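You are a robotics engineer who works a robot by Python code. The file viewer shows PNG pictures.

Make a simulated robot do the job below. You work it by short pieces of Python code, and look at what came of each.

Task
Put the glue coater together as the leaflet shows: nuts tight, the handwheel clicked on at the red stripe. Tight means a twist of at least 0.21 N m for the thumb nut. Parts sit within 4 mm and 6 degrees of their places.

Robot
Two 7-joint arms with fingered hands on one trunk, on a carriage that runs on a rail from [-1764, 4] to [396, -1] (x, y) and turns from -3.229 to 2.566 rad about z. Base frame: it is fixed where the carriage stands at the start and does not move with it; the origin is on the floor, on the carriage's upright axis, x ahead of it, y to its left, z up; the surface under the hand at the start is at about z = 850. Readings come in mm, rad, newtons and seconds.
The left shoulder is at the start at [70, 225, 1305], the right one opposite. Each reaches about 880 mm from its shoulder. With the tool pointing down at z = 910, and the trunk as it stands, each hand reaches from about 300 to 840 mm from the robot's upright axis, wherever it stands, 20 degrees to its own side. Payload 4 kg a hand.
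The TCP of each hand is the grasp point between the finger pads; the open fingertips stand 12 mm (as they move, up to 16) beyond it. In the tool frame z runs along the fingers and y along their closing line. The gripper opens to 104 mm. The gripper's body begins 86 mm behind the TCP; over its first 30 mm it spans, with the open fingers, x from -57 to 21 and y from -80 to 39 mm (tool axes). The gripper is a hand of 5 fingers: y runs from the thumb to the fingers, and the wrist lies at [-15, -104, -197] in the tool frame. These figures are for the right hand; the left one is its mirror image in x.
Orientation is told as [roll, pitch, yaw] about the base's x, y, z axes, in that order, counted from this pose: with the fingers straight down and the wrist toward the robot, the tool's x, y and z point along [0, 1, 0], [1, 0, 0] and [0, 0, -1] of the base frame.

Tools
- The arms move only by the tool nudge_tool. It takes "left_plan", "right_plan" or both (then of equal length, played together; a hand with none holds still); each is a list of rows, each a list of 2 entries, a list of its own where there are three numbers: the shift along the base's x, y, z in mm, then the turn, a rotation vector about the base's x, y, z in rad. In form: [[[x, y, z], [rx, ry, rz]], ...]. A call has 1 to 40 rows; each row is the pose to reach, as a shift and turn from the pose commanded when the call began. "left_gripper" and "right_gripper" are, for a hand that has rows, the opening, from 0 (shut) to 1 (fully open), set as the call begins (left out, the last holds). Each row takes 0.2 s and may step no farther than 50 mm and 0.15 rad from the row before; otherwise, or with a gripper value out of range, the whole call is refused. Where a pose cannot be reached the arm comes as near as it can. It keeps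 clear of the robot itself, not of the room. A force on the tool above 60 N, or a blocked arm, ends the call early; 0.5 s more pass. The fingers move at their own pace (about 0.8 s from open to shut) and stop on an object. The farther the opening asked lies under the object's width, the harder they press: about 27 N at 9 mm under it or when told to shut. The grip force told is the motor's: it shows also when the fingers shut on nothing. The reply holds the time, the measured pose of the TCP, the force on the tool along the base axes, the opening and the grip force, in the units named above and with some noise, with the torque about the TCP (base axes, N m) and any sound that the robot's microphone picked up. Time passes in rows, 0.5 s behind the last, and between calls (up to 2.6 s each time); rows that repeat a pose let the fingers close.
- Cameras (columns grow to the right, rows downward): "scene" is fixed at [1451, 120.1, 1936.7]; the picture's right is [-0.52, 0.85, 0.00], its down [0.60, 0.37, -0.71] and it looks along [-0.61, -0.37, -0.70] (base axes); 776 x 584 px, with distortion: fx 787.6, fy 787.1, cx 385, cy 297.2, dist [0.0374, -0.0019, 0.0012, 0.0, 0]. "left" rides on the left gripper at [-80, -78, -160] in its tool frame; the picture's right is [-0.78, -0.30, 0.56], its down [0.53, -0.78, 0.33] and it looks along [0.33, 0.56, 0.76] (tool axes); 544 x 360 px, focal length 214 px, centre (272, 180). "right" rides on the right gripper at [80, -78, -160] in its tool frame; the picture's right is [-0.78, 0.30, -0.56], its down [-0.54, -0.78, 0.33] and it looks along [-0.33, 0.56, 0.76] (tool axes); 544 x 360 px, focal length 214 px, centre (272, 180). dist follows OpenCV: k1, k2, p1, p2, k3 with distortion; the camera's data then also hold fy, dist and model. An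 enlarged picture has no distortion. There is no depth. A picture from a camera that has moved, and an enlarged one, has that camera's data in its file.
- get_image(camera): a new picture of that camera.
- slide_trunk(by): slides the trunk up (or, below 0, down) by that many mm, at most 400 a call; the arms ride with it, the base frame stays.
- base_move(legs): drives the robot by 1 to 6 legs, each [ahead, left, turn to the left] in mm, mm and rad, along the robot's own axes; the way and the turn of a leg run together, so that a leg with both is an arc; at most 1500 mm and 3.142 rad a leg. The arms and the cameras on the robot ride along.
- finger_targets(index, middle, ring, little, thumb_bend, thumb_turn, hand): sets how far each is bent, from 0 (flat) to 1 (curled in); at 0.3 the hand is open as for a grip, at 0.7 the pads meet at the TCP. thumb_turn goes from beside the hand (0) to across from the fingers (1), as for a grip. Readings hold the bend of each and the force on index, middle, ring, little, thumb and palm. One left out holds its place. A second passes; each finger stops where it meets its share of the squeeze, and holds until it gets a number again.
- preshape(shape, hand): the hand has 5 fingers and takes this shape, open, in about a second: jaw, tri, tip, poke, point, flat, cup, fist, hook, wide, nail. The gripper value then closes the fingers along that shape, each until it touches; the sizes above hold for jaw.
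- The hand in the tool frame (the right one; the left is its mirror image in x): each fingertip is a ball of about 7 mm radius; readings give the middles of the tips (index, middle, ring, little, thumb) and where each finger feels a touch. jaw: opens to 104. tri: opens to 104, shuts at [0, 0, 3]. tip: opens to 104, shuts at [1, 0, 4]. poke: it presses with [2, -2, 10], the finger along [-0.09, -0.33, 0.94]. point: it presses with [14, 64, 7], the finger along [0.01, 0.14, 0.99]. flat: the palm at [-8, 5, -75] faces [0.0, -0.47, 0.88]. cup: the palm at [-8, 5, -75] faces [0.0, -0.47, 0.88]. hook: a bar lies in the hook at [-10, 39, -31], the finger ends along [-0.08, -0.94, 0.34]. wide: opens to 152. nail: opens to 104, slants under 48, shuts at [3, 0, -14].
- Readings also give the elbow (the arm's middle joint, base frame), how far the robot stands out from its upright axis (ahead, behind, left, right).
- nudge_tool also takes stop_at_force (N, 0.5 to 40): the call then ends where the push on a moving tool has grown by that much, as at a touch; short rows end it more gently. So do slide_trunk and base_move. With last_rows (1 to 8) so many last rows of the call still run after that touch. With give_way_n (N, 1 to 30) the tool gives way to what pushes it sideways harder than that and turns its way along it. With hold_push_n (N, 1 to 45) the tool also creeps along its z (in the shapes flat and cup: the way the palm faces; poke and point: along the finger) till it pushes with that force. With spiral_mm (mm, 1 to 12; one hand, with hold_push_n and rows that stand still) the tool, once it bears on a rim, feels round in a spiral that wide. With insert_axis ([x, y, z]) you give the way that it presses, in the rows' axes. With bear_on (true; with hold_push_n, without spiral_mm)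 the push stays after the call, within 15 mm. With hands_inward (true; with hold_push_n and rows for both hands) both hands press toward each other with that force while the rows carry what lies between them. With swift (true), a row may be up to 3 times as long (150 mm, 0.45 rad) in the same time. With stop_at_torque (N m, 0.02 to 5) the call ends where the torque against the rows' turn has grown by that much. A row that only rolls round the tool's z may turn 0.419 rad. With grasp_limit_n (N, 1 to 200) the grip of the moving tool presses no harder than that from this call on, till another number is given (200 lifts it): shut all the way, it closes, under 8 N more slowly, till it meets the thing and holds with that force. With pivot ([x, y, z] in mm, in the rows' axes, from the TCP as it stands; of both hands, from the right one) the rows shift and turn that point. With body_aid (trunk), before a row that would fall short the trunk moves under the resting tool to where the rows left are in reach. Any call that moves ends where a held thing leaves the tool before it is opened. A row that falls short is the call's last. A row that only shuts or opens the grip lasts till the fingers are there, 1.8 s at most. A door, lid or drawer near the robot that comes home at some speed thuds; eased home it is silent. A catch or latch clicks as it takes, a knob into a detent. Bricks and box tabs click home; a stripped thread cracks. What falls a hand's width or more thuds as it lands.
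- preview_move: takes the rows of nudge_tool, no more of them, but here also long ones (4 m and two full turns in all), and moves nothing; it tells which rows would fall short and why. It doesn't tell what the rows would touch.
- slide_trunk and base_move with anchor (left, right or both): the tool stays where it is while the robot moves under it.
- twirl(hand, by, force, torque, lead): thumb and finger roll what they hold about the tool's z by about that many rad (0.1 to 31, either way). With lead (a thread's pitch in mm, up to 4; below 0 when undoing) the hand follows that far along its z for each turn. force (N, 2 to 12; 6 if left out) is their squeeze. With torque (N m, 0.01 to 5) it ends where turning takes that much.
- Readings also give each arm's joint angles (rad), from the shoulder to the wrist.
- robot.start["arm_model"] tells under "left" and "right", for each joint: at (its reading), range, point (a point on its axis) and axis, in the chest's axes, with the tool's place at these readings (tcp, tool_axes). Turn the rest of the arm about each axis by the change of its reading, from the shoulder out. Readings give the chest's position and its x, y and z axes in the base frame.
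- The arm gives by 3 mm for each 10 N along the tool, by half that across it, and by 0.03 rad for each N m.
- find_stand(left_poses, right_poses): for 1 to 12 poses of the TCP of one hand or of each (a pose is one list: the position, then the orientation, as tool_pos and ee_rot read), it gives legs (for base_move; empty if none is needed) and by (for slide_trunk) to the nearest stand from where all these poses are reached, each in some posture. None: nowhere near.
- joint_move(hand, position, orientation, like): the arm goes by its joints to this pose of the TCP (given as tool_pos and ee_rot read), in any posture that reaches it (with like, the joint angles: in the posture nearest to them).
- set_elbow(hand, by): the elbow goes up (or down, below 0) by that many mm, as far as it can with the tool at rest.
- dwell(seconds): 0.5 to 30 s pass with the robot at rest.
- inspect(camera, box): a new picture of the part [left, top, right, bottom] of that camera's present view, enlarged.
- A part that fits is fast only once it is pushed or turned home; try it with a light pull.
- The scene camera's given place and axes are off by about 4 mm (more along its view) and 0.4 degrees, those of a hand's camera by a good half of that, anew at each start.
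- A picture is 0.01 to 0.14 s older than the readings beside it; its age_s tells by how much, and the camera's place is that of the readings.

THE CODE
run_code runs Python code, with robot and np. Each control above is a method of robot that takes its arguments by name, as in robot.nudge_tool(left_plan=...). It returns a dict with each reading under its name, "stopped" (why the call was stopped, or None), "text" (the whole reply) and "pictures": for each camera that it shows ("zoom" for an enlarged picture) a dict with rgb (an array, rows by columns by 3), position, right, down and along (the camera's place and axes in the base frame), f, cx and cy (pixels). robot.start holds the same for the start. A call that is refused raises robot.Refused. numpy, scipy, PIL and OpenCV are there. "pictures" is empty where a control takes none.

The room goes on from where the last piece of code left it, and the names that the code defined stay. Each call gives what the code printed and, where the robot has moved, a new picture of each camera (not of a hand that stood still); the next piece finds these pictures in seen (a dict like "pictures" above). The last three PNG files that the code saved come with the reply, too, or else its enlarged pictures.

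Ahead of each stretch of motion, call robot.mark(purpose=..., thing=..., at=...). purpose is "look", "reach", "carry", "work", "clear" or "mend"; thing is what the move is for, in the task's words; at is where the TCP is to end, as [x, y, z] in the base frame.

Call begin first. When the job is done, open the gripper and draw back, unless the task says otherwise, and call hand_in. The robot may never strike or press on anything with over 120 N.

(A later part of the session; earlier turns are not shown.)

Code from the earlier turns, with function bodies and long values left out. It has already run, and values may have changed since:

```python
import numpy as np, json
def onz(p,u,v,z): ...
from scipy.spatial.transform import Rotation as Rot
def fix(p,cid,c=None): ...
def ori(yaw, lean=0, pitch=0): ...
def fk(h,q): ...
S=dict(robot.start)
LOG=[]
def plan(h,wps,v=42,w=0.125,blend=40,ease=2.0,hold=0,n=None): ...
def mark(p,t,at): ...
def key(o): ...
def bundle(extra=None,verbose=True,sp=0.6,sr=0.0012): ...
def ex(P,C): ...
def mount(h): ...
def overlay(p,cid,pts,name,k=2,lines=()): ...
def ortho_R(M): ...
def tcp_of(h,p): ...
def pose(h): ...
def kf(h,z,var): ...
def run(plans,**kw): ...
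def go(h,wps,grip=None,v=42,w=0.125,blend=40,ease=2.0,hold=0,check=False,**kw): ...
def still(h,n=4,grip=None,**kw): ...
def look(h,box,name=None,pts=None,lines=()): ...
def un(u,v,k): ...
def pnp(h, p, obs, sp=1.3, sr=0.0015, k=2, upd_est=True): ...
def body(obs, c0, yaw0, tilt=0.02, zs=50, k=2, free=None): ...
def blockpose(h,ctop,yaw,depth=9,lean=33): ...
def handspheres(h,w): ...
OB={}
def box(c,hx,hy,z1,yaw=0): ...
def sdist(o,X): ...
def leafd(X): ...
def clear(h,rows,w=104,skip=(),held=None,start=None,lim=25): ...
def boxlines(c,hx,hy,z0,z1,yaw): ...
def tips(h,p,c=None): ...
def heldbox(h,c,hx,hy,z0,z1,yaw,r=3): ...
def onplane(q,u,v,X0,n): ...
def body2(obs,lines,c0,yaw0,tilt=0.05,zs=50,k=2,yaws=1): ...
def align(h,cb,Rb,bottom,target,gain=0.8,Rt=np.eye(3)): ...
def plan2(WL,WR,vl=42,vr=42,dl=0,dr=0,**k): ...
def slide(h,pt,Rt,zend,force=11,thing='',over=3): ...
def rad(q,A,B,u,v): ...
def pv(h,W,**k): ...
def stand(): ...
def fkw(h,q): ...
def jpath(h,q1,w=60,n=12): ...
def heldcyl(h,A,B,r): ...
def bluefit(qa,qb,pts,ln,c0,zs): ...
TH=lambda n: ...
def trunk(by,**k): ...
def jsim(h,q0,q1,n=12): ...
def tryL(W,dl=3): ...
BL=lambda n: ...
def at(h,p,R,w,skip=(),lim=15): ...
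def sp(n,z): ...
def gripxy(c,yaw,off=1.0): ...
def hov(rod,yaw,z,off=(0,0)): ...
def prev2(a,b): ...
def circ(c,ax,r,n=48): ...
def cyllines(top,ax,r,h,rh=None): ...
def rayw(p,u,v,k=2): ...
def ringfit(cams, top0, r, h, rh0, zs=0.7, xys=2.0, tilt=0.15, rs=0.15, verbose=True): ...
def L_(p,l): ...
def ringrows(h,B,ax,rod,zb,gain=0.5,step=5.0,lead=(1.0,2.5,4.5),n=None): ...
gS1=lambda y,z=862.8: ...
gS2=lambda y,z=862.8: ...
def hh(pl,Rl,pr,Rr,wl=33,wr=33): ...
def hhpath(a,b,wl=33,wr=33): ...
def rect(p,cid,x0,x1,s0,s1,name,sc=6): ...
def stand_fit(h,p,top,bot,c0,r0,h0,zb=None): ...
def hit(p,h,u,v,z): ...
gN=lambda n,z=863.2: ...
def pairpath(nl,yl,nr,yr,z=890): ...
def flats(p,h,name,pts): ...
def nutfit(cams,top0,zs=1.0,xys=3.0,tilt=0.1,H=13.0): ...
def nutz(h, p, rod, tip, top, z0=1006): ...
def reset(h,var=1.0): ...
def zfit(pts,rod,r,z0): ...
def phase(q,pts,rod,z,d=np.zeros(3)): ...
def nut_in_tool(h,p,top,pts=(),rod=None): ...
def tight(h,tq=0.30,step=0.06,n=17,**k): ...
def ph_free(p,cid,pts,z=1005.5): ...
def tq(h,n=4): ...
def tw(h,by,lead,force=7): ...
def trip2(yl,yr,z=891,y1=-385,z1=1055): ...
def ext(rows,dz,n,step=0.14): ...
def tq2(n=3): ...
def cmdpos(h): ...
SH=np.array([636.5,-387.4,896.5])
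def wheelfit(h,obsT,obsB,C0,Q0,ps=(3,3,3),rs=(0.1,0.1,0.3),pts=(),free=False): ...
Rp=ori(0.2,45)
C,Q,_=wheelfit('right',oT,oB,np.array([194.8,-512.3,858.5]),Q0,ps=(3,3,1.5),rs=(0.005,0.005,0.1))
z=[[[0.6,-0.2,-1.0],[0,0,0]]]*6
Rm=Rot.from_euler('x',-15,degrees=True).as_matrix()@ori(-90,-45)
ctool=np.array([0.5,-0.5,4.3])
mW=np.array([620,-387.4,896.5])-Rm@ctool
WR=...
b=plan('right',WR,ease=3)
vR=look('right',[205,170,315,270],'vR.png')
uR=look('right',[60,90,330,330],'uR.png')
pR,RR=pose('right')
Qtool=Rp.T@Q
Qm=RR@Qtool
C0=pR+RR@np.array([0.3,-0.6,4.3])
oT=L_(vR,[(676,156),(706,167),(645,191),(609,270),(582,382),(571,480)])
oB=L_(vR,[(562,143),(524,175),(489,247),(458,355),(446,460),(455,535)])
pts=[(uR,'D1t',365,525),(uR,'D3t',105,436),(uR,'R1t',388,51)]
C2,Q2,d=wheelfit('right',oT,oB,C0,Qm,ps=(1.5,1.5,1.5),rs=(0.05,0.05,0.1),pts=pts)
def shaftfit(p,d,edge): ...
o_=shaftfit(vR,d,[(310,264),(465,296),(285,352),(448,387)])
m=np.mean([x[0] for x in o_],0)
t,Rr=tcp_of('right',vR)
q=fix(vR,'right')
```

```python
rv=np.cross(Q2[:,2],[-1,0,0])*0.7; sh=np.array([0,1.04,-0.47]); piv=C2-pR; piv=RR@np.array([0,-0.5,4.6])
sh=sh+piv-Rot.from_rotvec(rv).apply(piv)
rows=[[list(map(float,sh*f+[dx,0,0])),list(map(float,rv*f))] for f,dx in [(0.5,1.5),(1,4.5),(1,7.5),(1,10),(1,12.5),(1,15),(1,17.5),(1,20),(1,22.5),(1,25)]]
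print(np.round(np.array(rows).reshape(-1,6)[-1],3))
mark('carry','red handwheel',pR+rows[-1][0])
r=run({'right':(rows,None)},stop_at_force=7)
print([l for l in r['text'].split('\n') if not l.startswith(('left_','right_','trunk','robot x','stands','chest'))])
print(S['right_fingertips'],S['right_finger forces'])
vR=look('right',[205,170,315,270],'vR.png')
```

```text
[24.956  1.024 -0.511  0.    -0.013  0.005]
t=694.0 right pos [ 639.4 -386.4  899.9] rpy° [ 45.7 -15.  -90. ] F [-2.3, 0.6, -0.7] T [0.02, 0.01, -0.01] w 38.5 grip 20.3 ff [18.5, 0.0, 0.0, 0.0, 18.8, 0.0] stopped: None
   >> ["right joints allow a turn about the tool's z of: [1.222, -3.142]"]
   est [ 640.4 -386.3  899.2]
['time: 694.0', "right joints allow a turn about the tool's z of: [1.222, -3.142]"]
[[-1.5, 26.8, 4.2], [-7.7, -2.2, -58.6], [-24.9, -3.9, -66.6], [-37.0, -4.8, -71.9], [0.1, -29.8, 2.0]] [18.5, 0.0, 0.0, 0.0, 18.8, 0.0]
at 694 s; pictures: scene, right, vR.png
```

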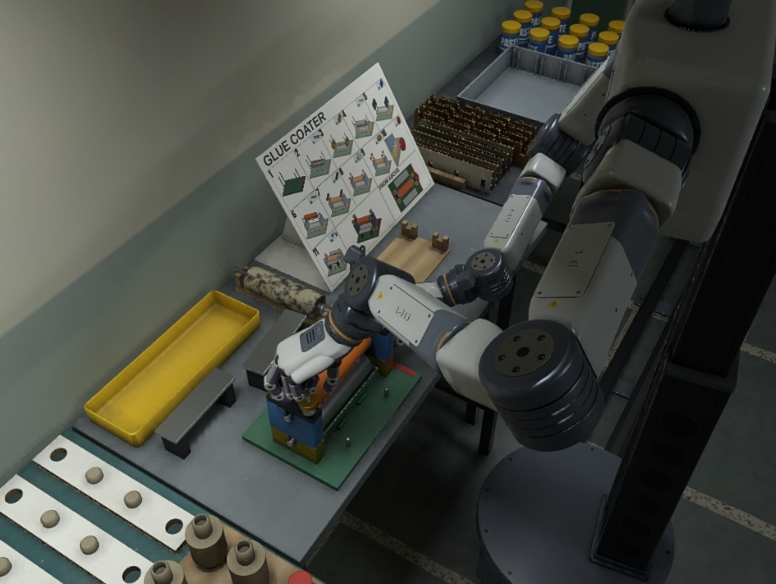

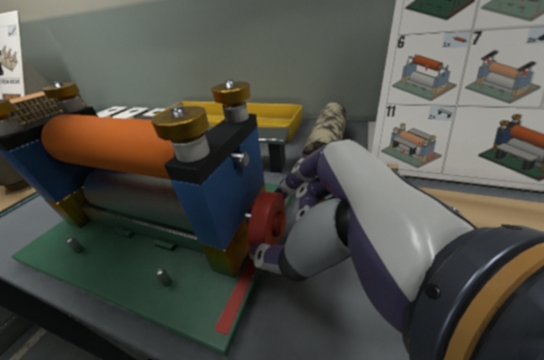

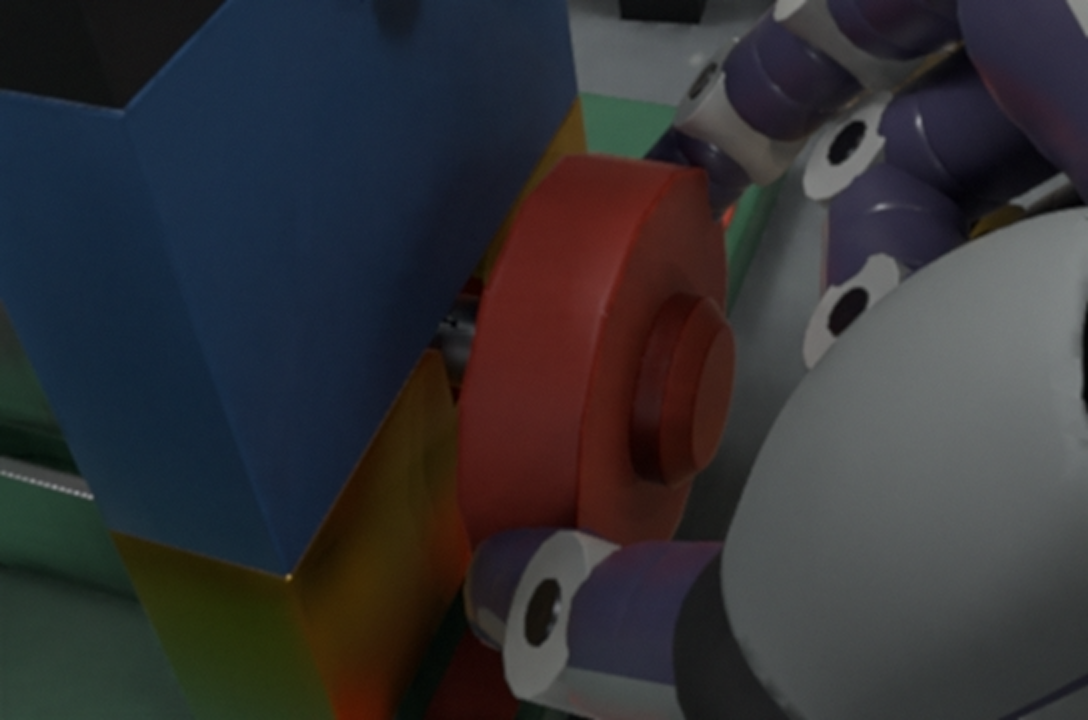

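```python
uR=look('right',[60,90,330,330],'uR.png')
print(S.get('right_touch'))
```

```text
[[-1.8, 26.3, 3.7], None, None, None, [0.0, -27.2, 3.4]]
at 694 s; pictures: uR.png
```

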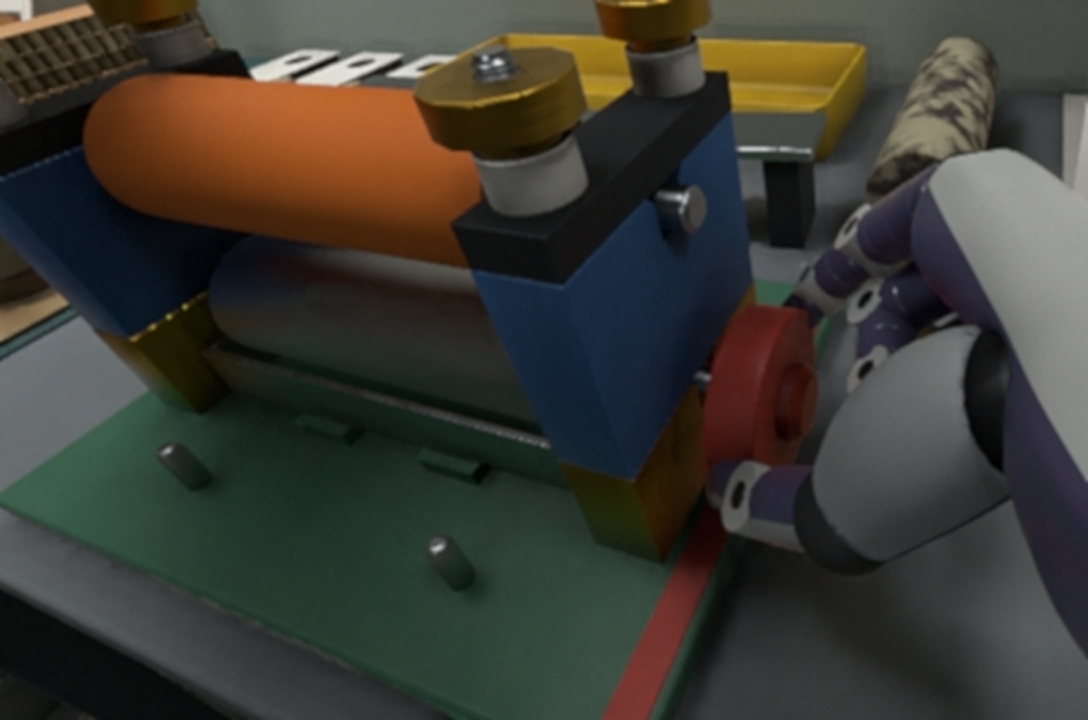

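```python
oT=L_(vR,[(673,167),(705,168),(638,218),(604,313),(583,420),(578,512)]); oB=L_(vR,[(564,156),(523,203),(485,290),(460,400),(458,495)])
pts=[(uR,'D1t',439,543),(uR,'D3t',167,450),(uR,'R1t',490,56),(vR,np.array([662.8,-343.0,904.0]),289,578)]
best=None
for ang in (0,6,12,-6):
    C3,Q3,d=wheelfit('right',oT,oB,np.array([641,-387.4,896.5]),Q2@Rot.from_rotvec([0,0,np.radians(ang)]).as_matrix(),ps=(4,0.7,0.7),rs=(0.03,0.03,0.2),pts=pts)
t,Rr=tcp_of('right',vR); print(t,d[:3],'tool',(C3-t-d[:3])@Rr)
```

```text
C [ 642.34 -387.2   895.66] axis [-0.999  0.017  0.035] rot° [-1.1  0.1  8.4] r 27.95 t 14.81 sd [0.47 0.52 0.54 0.01 0.01] rms 0.76 max 3.2 cam [-0.5 -0.8 -0.4]
C [ 642.34 -387.21  895.66] axis [-0.999  0.017  0.035] rot° [-1.1  0.2  2.4] r 27.95 t 14.81 sd [0.47 0.52 0.54 0.01 0.01] rms 0.76 max 3.2 cam [-0.5 -0.8 -0.4]
C [ 642.34 -387.22  895.66] axis [-0.999  0.017  0.035] rot° [-1.1  0.2 -3.6] r 27.95 t 14.81 sd [0.47 0.52 0.54 0.01 0.01] rms 0.76 max 3.2 cam [-0.5 -0.8 -0.4]
C [ 642.34 -387.23  895.66] axis [-0.999  0.017  0.035] rot° [ -1.1  -0.2 -11.3] r 27.95 t 14.81 sd [0.47 0.52 0.54 0.01 0.01] rms 0.77 max 3.3 cam [-0.5 -0.8 -0.4]
[ 640.696 -385.147  901.592] [-0.494 -0.762 -0.407] tool [-2.56  -0.176  5.502]
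at 694 s; pictures: none, as the robot has not moved
```

```python
rows=[[[1.2*i,0,-0.1*min(i,5)],[0,0,0]] for i in range(1,10)]
mark('work','red handwheel',pose('right')[0]+[3,0,0])
r=run({'right':(rows,None)},stop_at_force=16)
def extra(r): print([l for l in r['text'].split('\n') if not l.startswith(('left_','right_','trunk','robot x','stands','chest'))])
extra(r)
print(S['right_fingertips'],S['right_finger forces'],S.get('right_touch'))
vR=look('right',[205,170,315,270],'vR.png')
uR=look('right',[60,90,330,330],'uR.png')
```

```text
t=696.1 right pos [ 642.9 -386.7  899. ] rpy° [ 45.4 -15.1 -90.4] F [-17.0, 2.9, 3.5] T [0.13, 0.0, -0.14] w 38.5 grip 19.8 ff [19.2, 0.1, 0.0, 0.0, 21.0, 0.0] stopped: None
   >> ["right joints allow a turn about the tool's z of: [1.047, -3.142]", 'heard: snap']
   est [ 643.  -386.7  899. ]
['time: 696.1', "right joints allow a turn about the tool's z of: [1.047, -3.142]", 'heard: snap']
[[-1.5, 26.8, 4.2], [-7.7, -2.2, -58.6], [-24.9, -3.9, -66.6], [-37.0, -4.8, -71.9], [-2.2, -29.5, 2.4]] [19.2, 0.1, 0.0, 0.0, 21.0, 0.0] [[-1.4, 25.9, 3.7], None, None, None, [-3.3, -26.6, 3.1]]
at 696 s; pictures: scene, right, vR.png, uR.png
```

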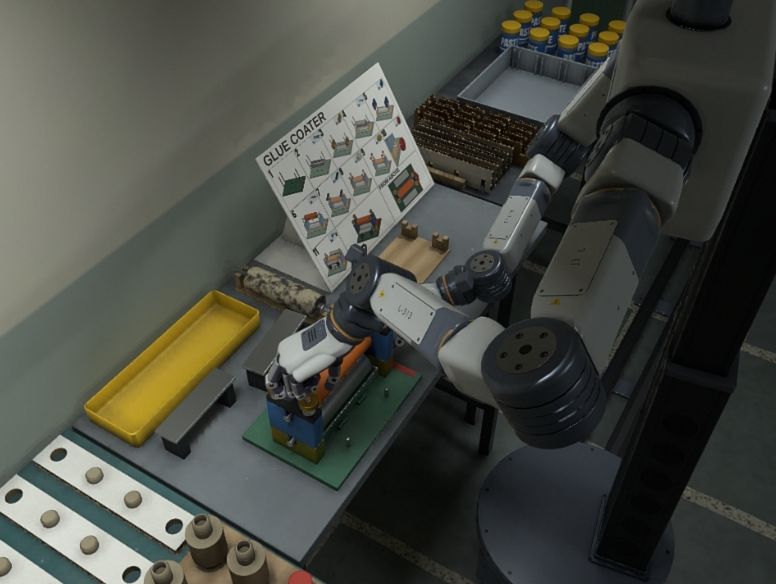

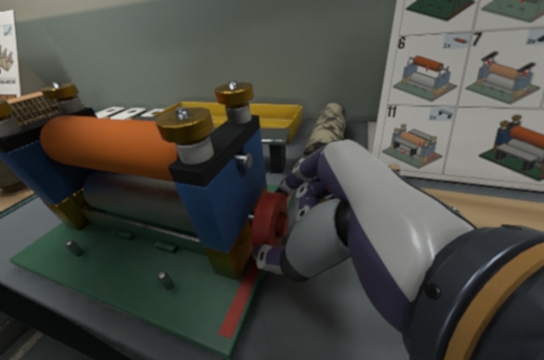

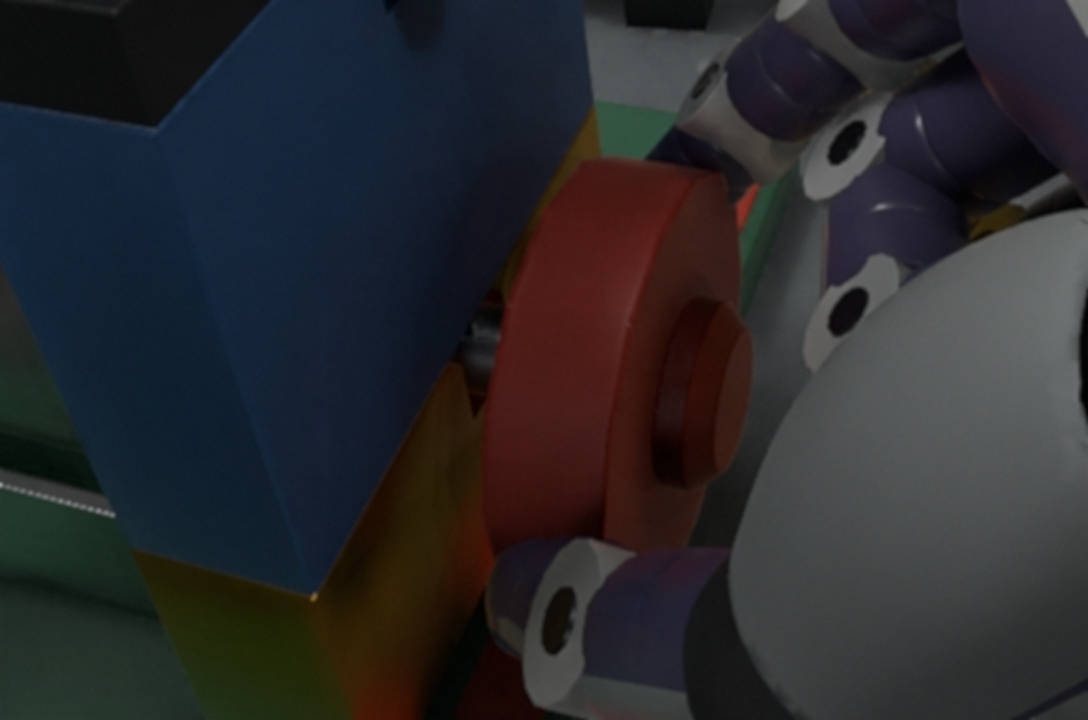

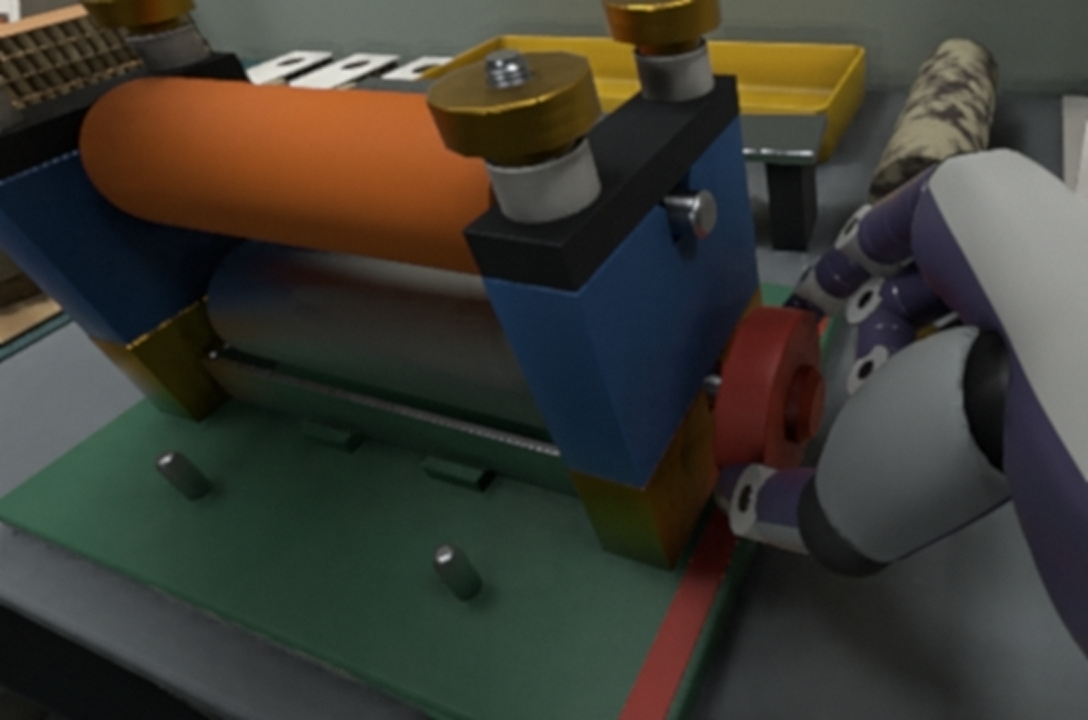

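```python
rows=[[[-d_,0,0.2],[0,0,0]] for d_ in (3,7,10.5,13,15,15,15)]
mark('work','red handwheel',pose('right')[0]+[-5,0,0])
r=run({'right':(rows,None)}); extra(r); print(S.get('right_mean force'))
print(S['right_fingertips'],S['right_finger forces'],S.get('right_touch'))
vR=look('right',[205,170,315,270],'vR.png')
uR=look('right',[60,90,330,330],'uR.png')
```

```text
t=697.6 right pos [ 639.7 -387.   900.8] rpy° [ 45.6 -15.1 -89.8] F [2.7, -0.1, 1.6] T [0.0, 0.01, 0.04] w 37.9 grip 20.0 ff [18.4, 0.1, 0.0, 0.0, 18.6, 0.0] stopped: None
   >> ["right joints allow a turn about the tool's z of: [1.222, -3.142]"]
   est [ 639.6 -387.   900.8]
['time: 697.6', "right joints allow a turn about the tool's z of: [1.222, -3.142]"]
[2.38, -0.18, 1.04]
[[0.0, 27.8, 4.0], [-7.7, -2.2, -58.6], [-24.9, -3.9, -66.6], [-37.0, -4.8, -71.9], [0.2, -27.8, 2.8]] [18.4, 0.1, 0.0, 0.0, 18.6, 0.0] [[-0.1, 25.8, 4.1], None, None, None, [-0.5, -26.4, 2.5]]
at 698 s; pictures: scene, right, left, vR.png, uR.png
```

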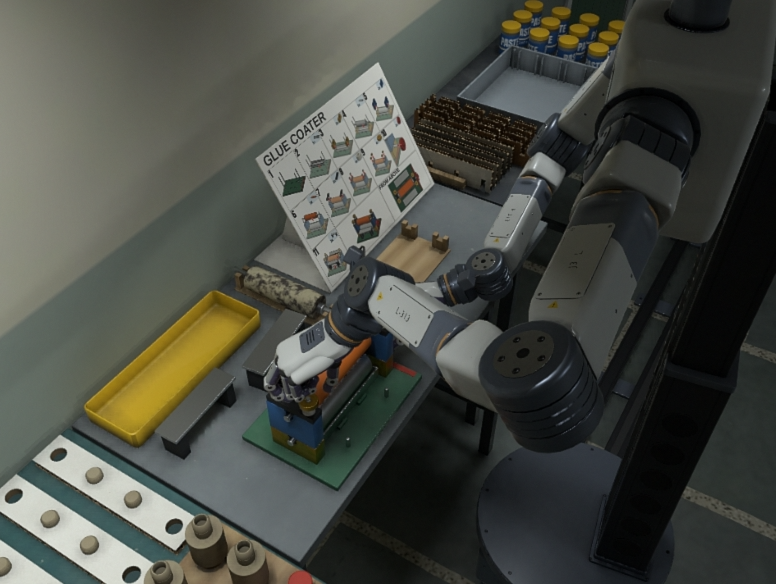

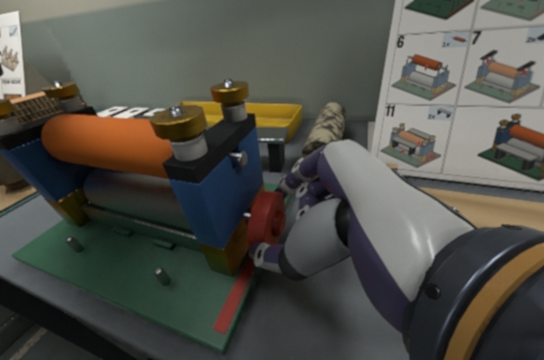

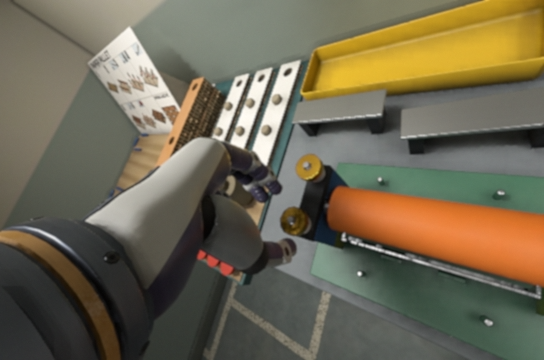

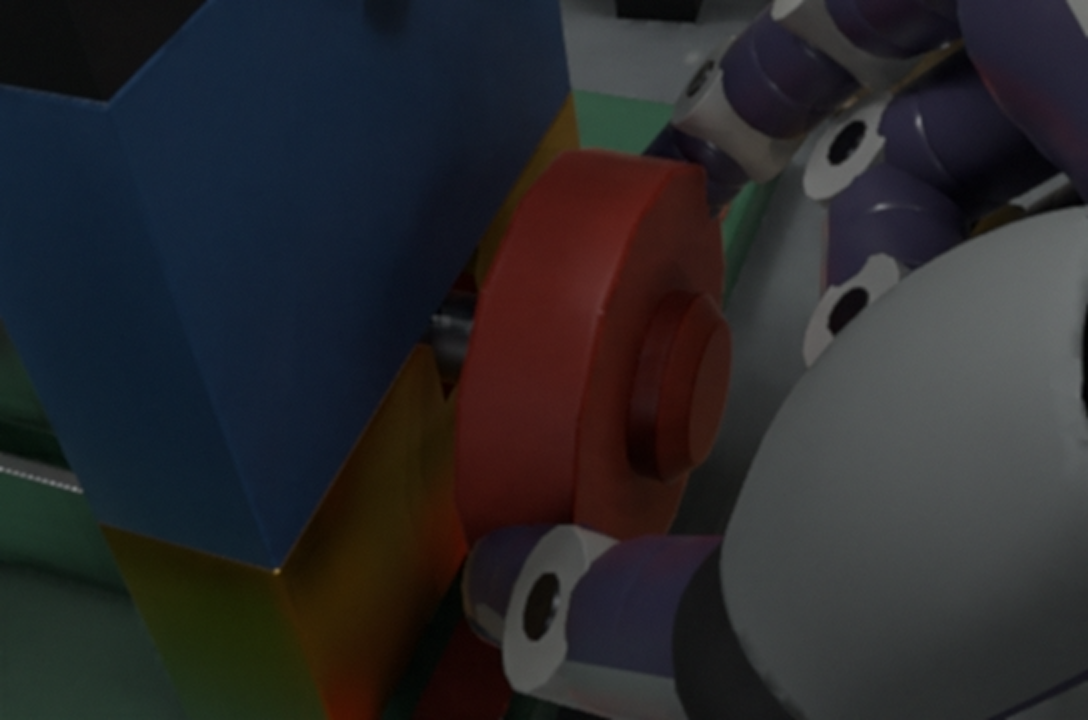

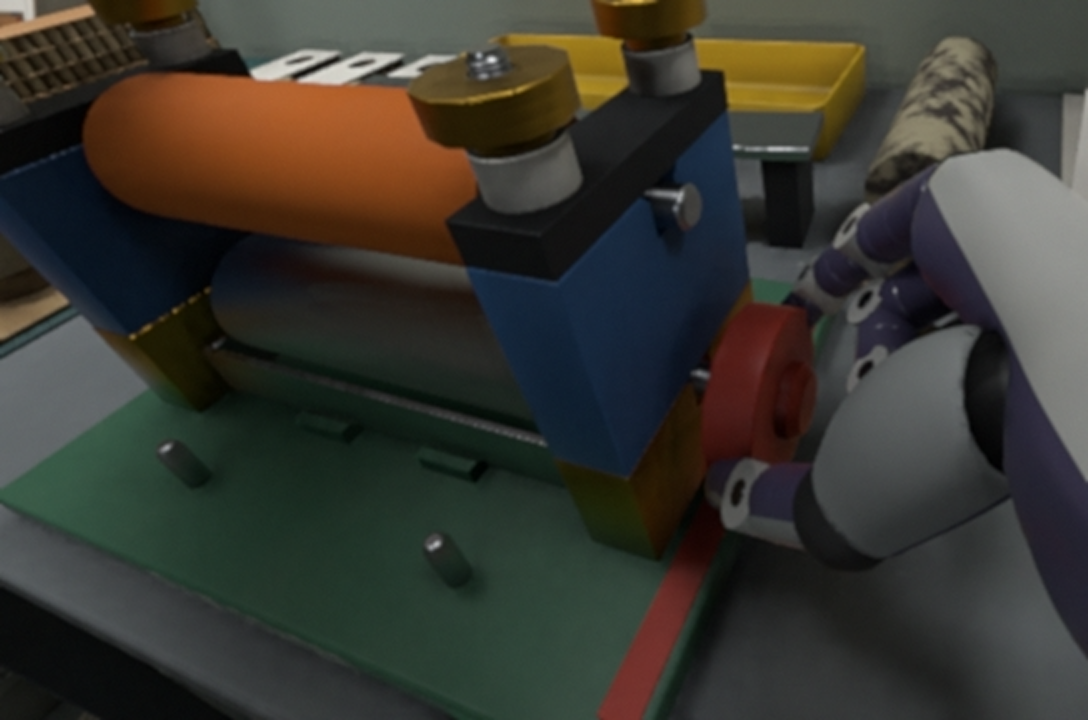

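```python
print(pose('right'))
```

```text
(array([ 639.574, -386.997,  900.783]), array([[ 0.699,  0.004,  0.715],
       [ 0.188, -0.966, -0.179],
       [ 0.69 ,  0.26 , -0.676]]))
at 698 s; pictures: none, as the robot has not moved
```

```python
mark('work','handwheel',[637,-387,901])
r=run({'right':([[[-2.5,0,0],[0,0,0]],[[-5,0,0],[0,0,0]],[[-5,0,0],[0,0,0]],[[-5,0,0],[0,0,0]],[[-5,0,0],[0,0,0]]],None)},stop_at_force=6)
extra(r); print(r['text'])
```

```text
t=698.8 right pos [ 637.4 -386.   899.5] rpy° [ 45.5 -15.1 -89.6] F [-0.3, 0.1, -0.9] T [-0.01, 0.0, 0.02] w 37.9 grip 20.2 ff [19.6, 0.0, 0.1, 0.1, 19.6, 0.0] stopped: stopped in row 3 (right hand): the force on the tool changed by as much as was asked; the commanded pose now lies on the row's line, as far along as the tool got
   >> ["right joints allow a turn about the tool's z of: [1.222, -3.142]", 'heard: pop', "stopped in row 3 (right hand): the force on the tool changed by as much as was asked; the commanded pose now lies on the row's line, as far along as the tool got"]
   est [ 637.4 -386.   899.5]
['time: 698.8', "right joints allow a turn about the tool's z of: [1.222, -3.142]", 'heard: pop', "stopped in row 3 (right hand): the force on the tool changed by as much as was asked; the commanded pose now lies on the row's line, as far along as the tool got"]
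time: 698.8
left_tool_pos: [886.0, -356.6, 1034.9]
left_ee_rot: [-0.003, 0.003, -0.846]
left_wrist_force: [-0.8, -0.6, -0.8]
left_torque: [0.0, 0.02, 0.02]
left_width: 42.3
left_gripper_force: 0.1
left_shape: tri
left_bend: [0.54, 0.54, 0.95, 0.96, 0.54, 1.0]
left_finger forces: [0.0, 0.0, 0.1, 0.0, 0.1, 0.0]
left_fingertips: [[-9.2, 27.6, 3.8], [7.8, 27.9, 4.1], [25.1, -6.9, -54.8], [36.0, -9.1, -61.7], [-0.1, -28.8, 2.5]]
left_joint angles: [0.339, 1.492, -0.834, 2.168, 0.515, -1.103, 1.559]
left_elbow: [967.2, -1.9, 1348.2]
right_tool_pos: [637.4, -386.0, 899.5]
right_ee_rot: [0.794, -0.263, -1.564]
right_wrist_force: [-0.3, 0.1, -0.9]
right_torque: [-0.01, 0.0, 0.02]
right_width: 37.9
right_gripper_force: 20.2
right_shape: tip
right_bend: [0.54, 1.0, 1.0, 1.0, 0.58, 1.0]
right_finger forces: [19.6, 0.0, 0.1, 0.1, 19.6, 0.0]
right_fingertips: [[0.0, 27.8, 4.0], [-7.7, -2.2, -58.6], [-24.9, -3.9, -66.6], [-37.0, -4.8, -71.9], [-1.0, -28.2, 3.2]]
right_touch: [[0.4, 25.8, 4.2], -, -, -, [-1.8, -25.6, 2.6]]
right_joint angles: [0.466, 0.161, -1.58, 1.491, -0.764, -0.927, 2.398]
right_elbow: [172.4, -263.3, 1085.7]
right joints allow a turn about the tool's z of: [1.222, -3.142]
trunk travel left (down, up): [-881.0, 59.0]
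robot x, y, heading: [396.5, -2.4, -1.404]
stands out: [486.0, 521.0, 633.0, 2367.0]
chest position: [395.7, -1.7, 1384.5]
chest axes: [[0.1645, -0.9864, -0.0002], [0.9864, 0.1645, -0.0007], [0.0007, 0.0, 1.0]]
heard: pop
stopped in row 3 (right hand): the force on the tool changed by as much as was asked; the commanded pose now lies on the row's line, as far along as the tool got
at 699 s; pictures: scene
```

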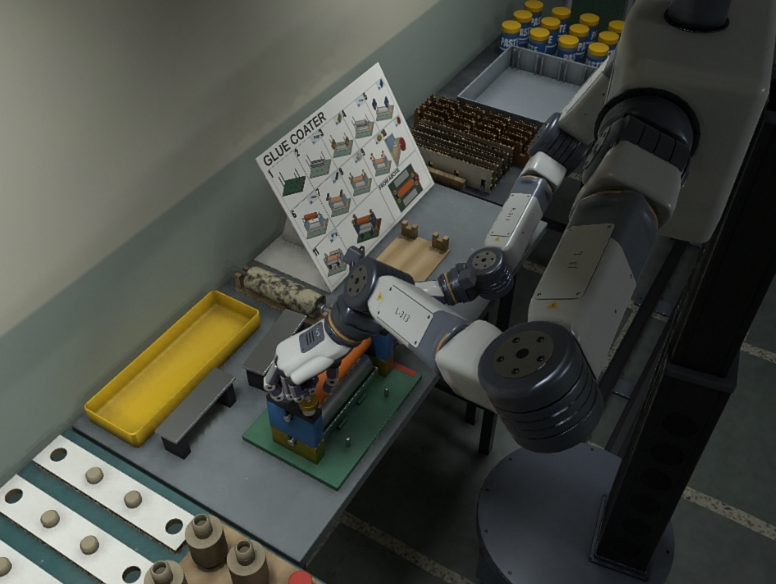

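```python
for l in LOG[-8:]:
    print(l['time'], l['right_tool_pos'], l['right_ee_rot'], l['right_wrist_force'], l['right_torque'], l.get('stopped'), [x for x in l['text'].split('\n') if x.startswith('heard')])
p=look('right',[150,60,430,250],'a.png')
print(cmdpos('right'))
q=robot.inspect(camera='scene',box=[330,300,440,400])
```

```text
677.4 [197.1, -501.9, 894.8] [-0.786, -0.01, -0.187] [0.1, 0.7, 0.4] [0.01, 0.01, 0.0] None []
684.7 [193.8, -509.9, 862.2] [-0.782, 0.0, 0.003] [0.0, -0.6, 0.3] [-0.01, 0.01, -0.01] None []
686.4 [194.5, -509.4, 861.1] [-0.782, 0.0, 0.003] [-0.2, -0.4, 0.4] [0.01, 0.01, -0.02] None []
691.4 [616.0, -387.3, 899.3] [0.777, -0.265, -1.571] [0.0, 0.5, -1.0] [0.01, 0.01, 0.0] None []
694.0 [639.4, -386.4, 899.9] [0.798, -0.261, -1.57] [-2.3, 0.6, -0.7] [0.02, 0.01, -0.01] None []
696.1 [642.9, -386.7, 899.0] [0.793, -0.263, -1.578] [-17.0, 2.9, 3.5] [0.13, 0.0, -0.14] None ['heard: snap']
697.6 [639.7, -387.0, 900.8] [0.796, -0.263, -1.567] [2.7, -0.1, 1.6] [0.0, 0.01, 0.04] None []
698.8 [637.4, -386.0, 899.5] [0.794, -0.263, -1.564] [-0.3, 0.1, -0.9] [-0.01, 0.0, 0.02] stopped in row 3 (right hand): the force on the tool changed by as much as was asked; the commanded pose now lies on the row's line, as far along as the tool got ['heard: pop']
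[ 636.027 -385.834  898.403]
at 699 s; pictures: scene, a.png
```

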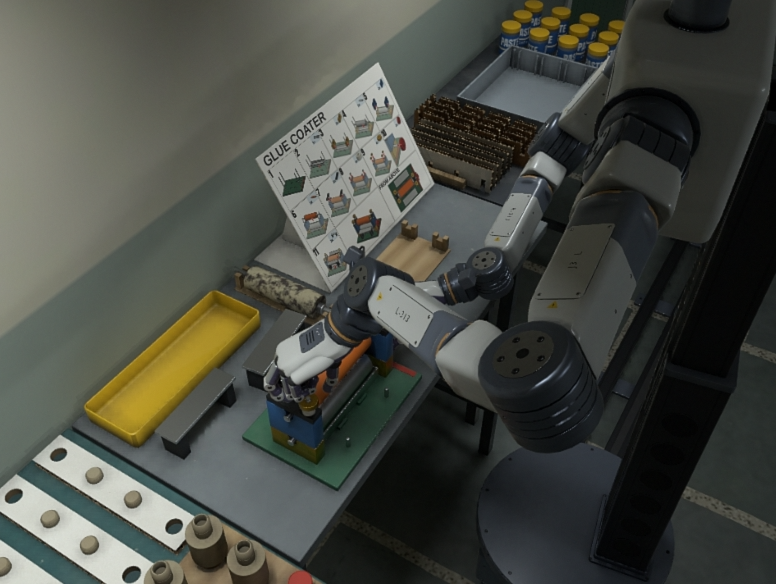

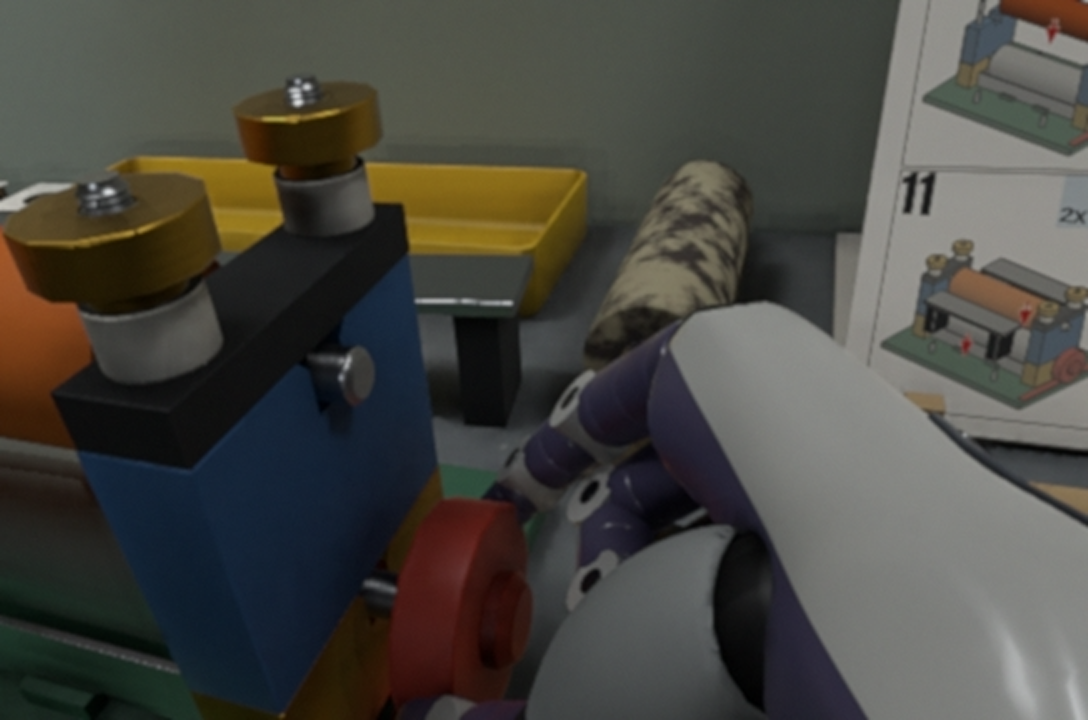

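```python
mark('mend','handwheel',[643,-386.6,899.5])
rows=[[[x,-0.3,0],[0,0,0]] for x in (2.5,5,7,8.5,10,11.5,12.5,13.5,13.5,13.5)]
r=run({'right':(rows,None)},stop_at_force=20)
extra(r)
p=look('right',[150,60,430,250],'a.png')
print(cmdpos('right'))
```

```text
t=701.1 right pos [ 643.3 -387.4  900.7] rpy° [ 45.6 -15.1 -89.9] F [-12.8, 0.1, 2.7] T [0.08, 0.01, -0.06] w 37.8 grip 19.6 ff [20.1, 0.0, 0.0, 0.0, 20.7, 0.0] stopped: None
   >> ["right joints allow a turn about the tool's z of: [1.047, -3.142]", 'heard: snap']
   est [ 643.4 -387.4  900.7]
['time: 701.1', "right joints allow a turn about the tool's z of: [1.047, -3.142]", 'heard: snap']
[ 649.566 -386.321  898.719]
at 701 s; pictures: scene, right, a.png
```

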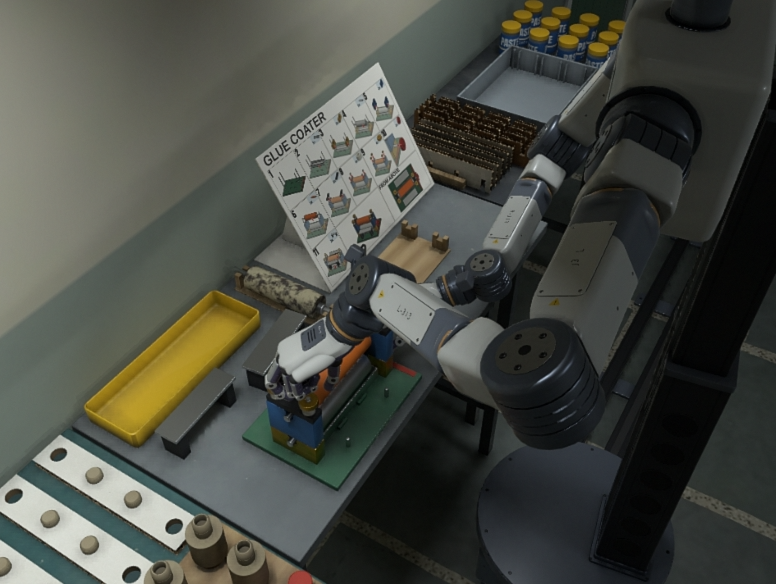

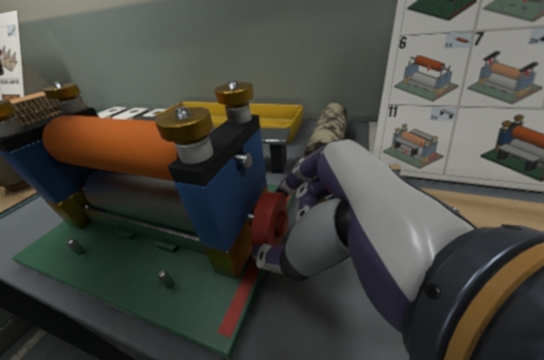

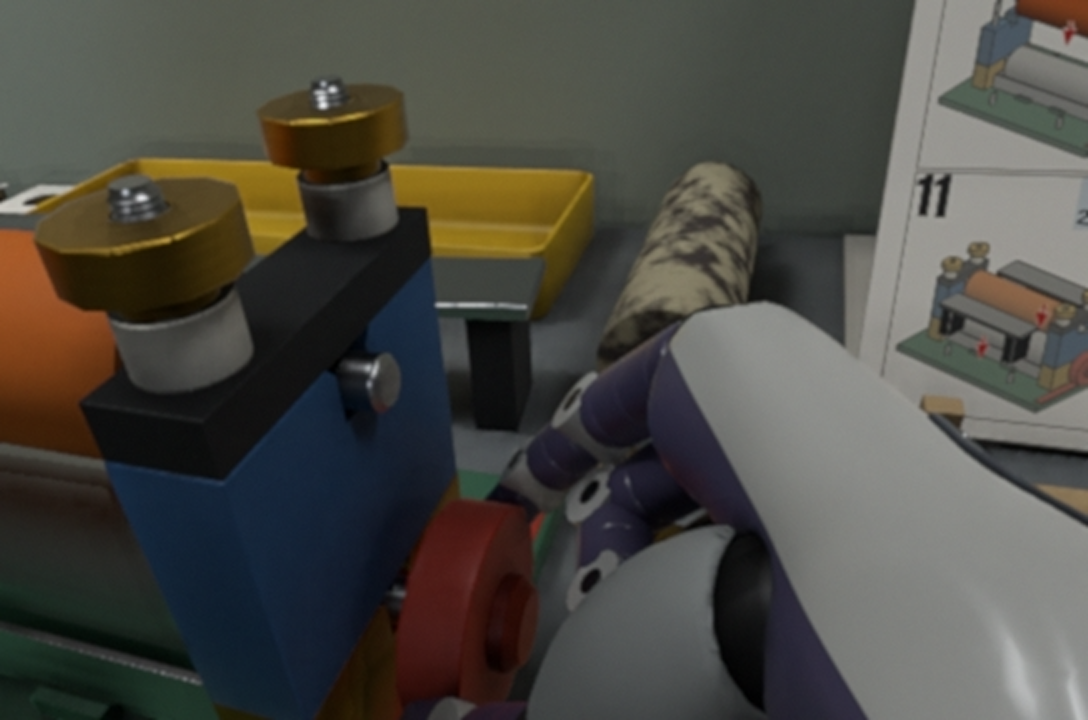

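```python
mark('work','handwheel',[640,-387,900.7])
rows=[[[x,0,0],[0,0,0]] for x in (-4,-8,-11,-13,-13,-13,-13,-13)]
r=run({'right':(rows,None)})
extra(r)
p=look('right',[150,60,430,250],'a.png')
print(cmdpos('right'))
```

```text
t=702.8 right pos [ 638.6 -387.3  900.4] rpy° [ 45.7 -15.1 -89.7] F [2.5, 0.0, -0.1] T [-0.04, -0.02, -0.02] w 38.2 grip 20.1 ff [19.0, 0.0, 0.0, 0.0, 18.7, 0.1] stopped: None
   >> ["right joints allow a turn about the tool's z of: [1.222, -3.142]"]
   est [ 638.5 -387.3  900.4]
['time: 702.8', "right joints allow a turn about the tool's z of: [1.222, -3.142]"]
[ 636.713 -386.426  898.737]
at 703 s; pictures: scene, right, a.png
```

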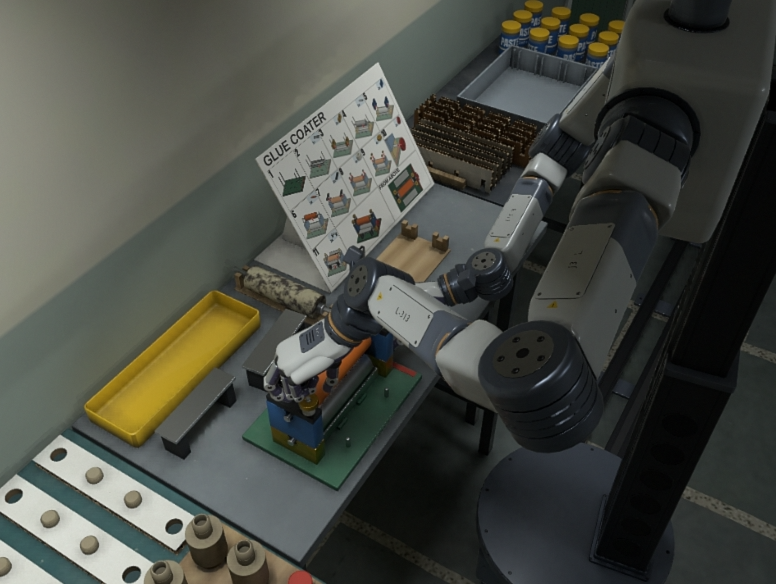

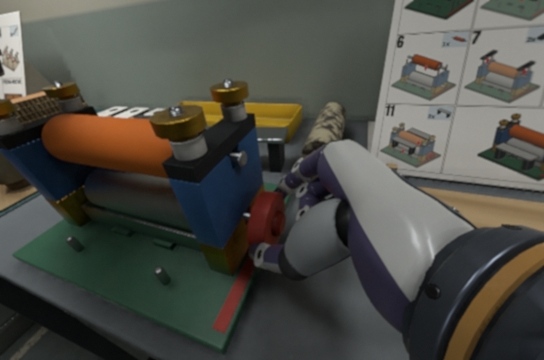

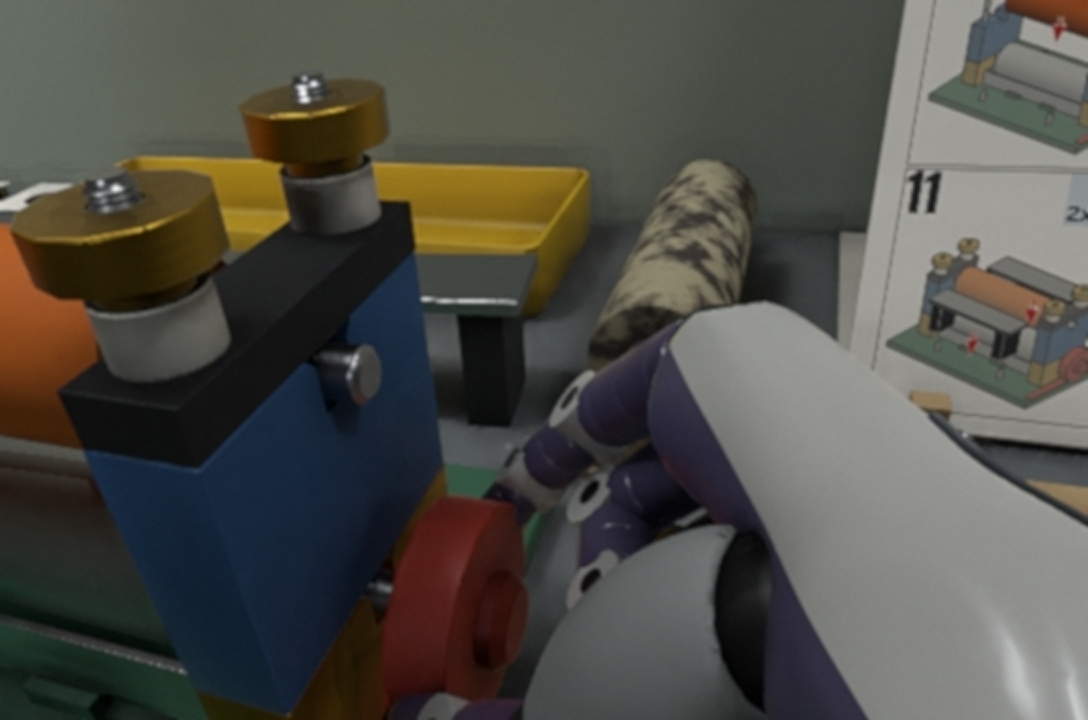

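```python
p=look('scene',[250,320,370,430])
pl,Rl=pose('left'); print(pl)
L=[]
for y in (-60,-50,-40,-28,28,40,50,60):
    L.append((pl+Rl@np.array([0,y,5.]),pl+Rl@np.array([0,y,-100.])))
for z in (0,-25,-50,-75,-100):
    L.append((pl+Rl@np.array([0,-60,z]),pl+Rl@np.array([0,60,z])))
overlay(p,'scene',[],'a.png')
overlay(p,'scene',[],'b.png',lines=L)
```

```text
[ 885.634 -356.777 1034.61 ]
at 703 s; pictures: a.png, b.png
```

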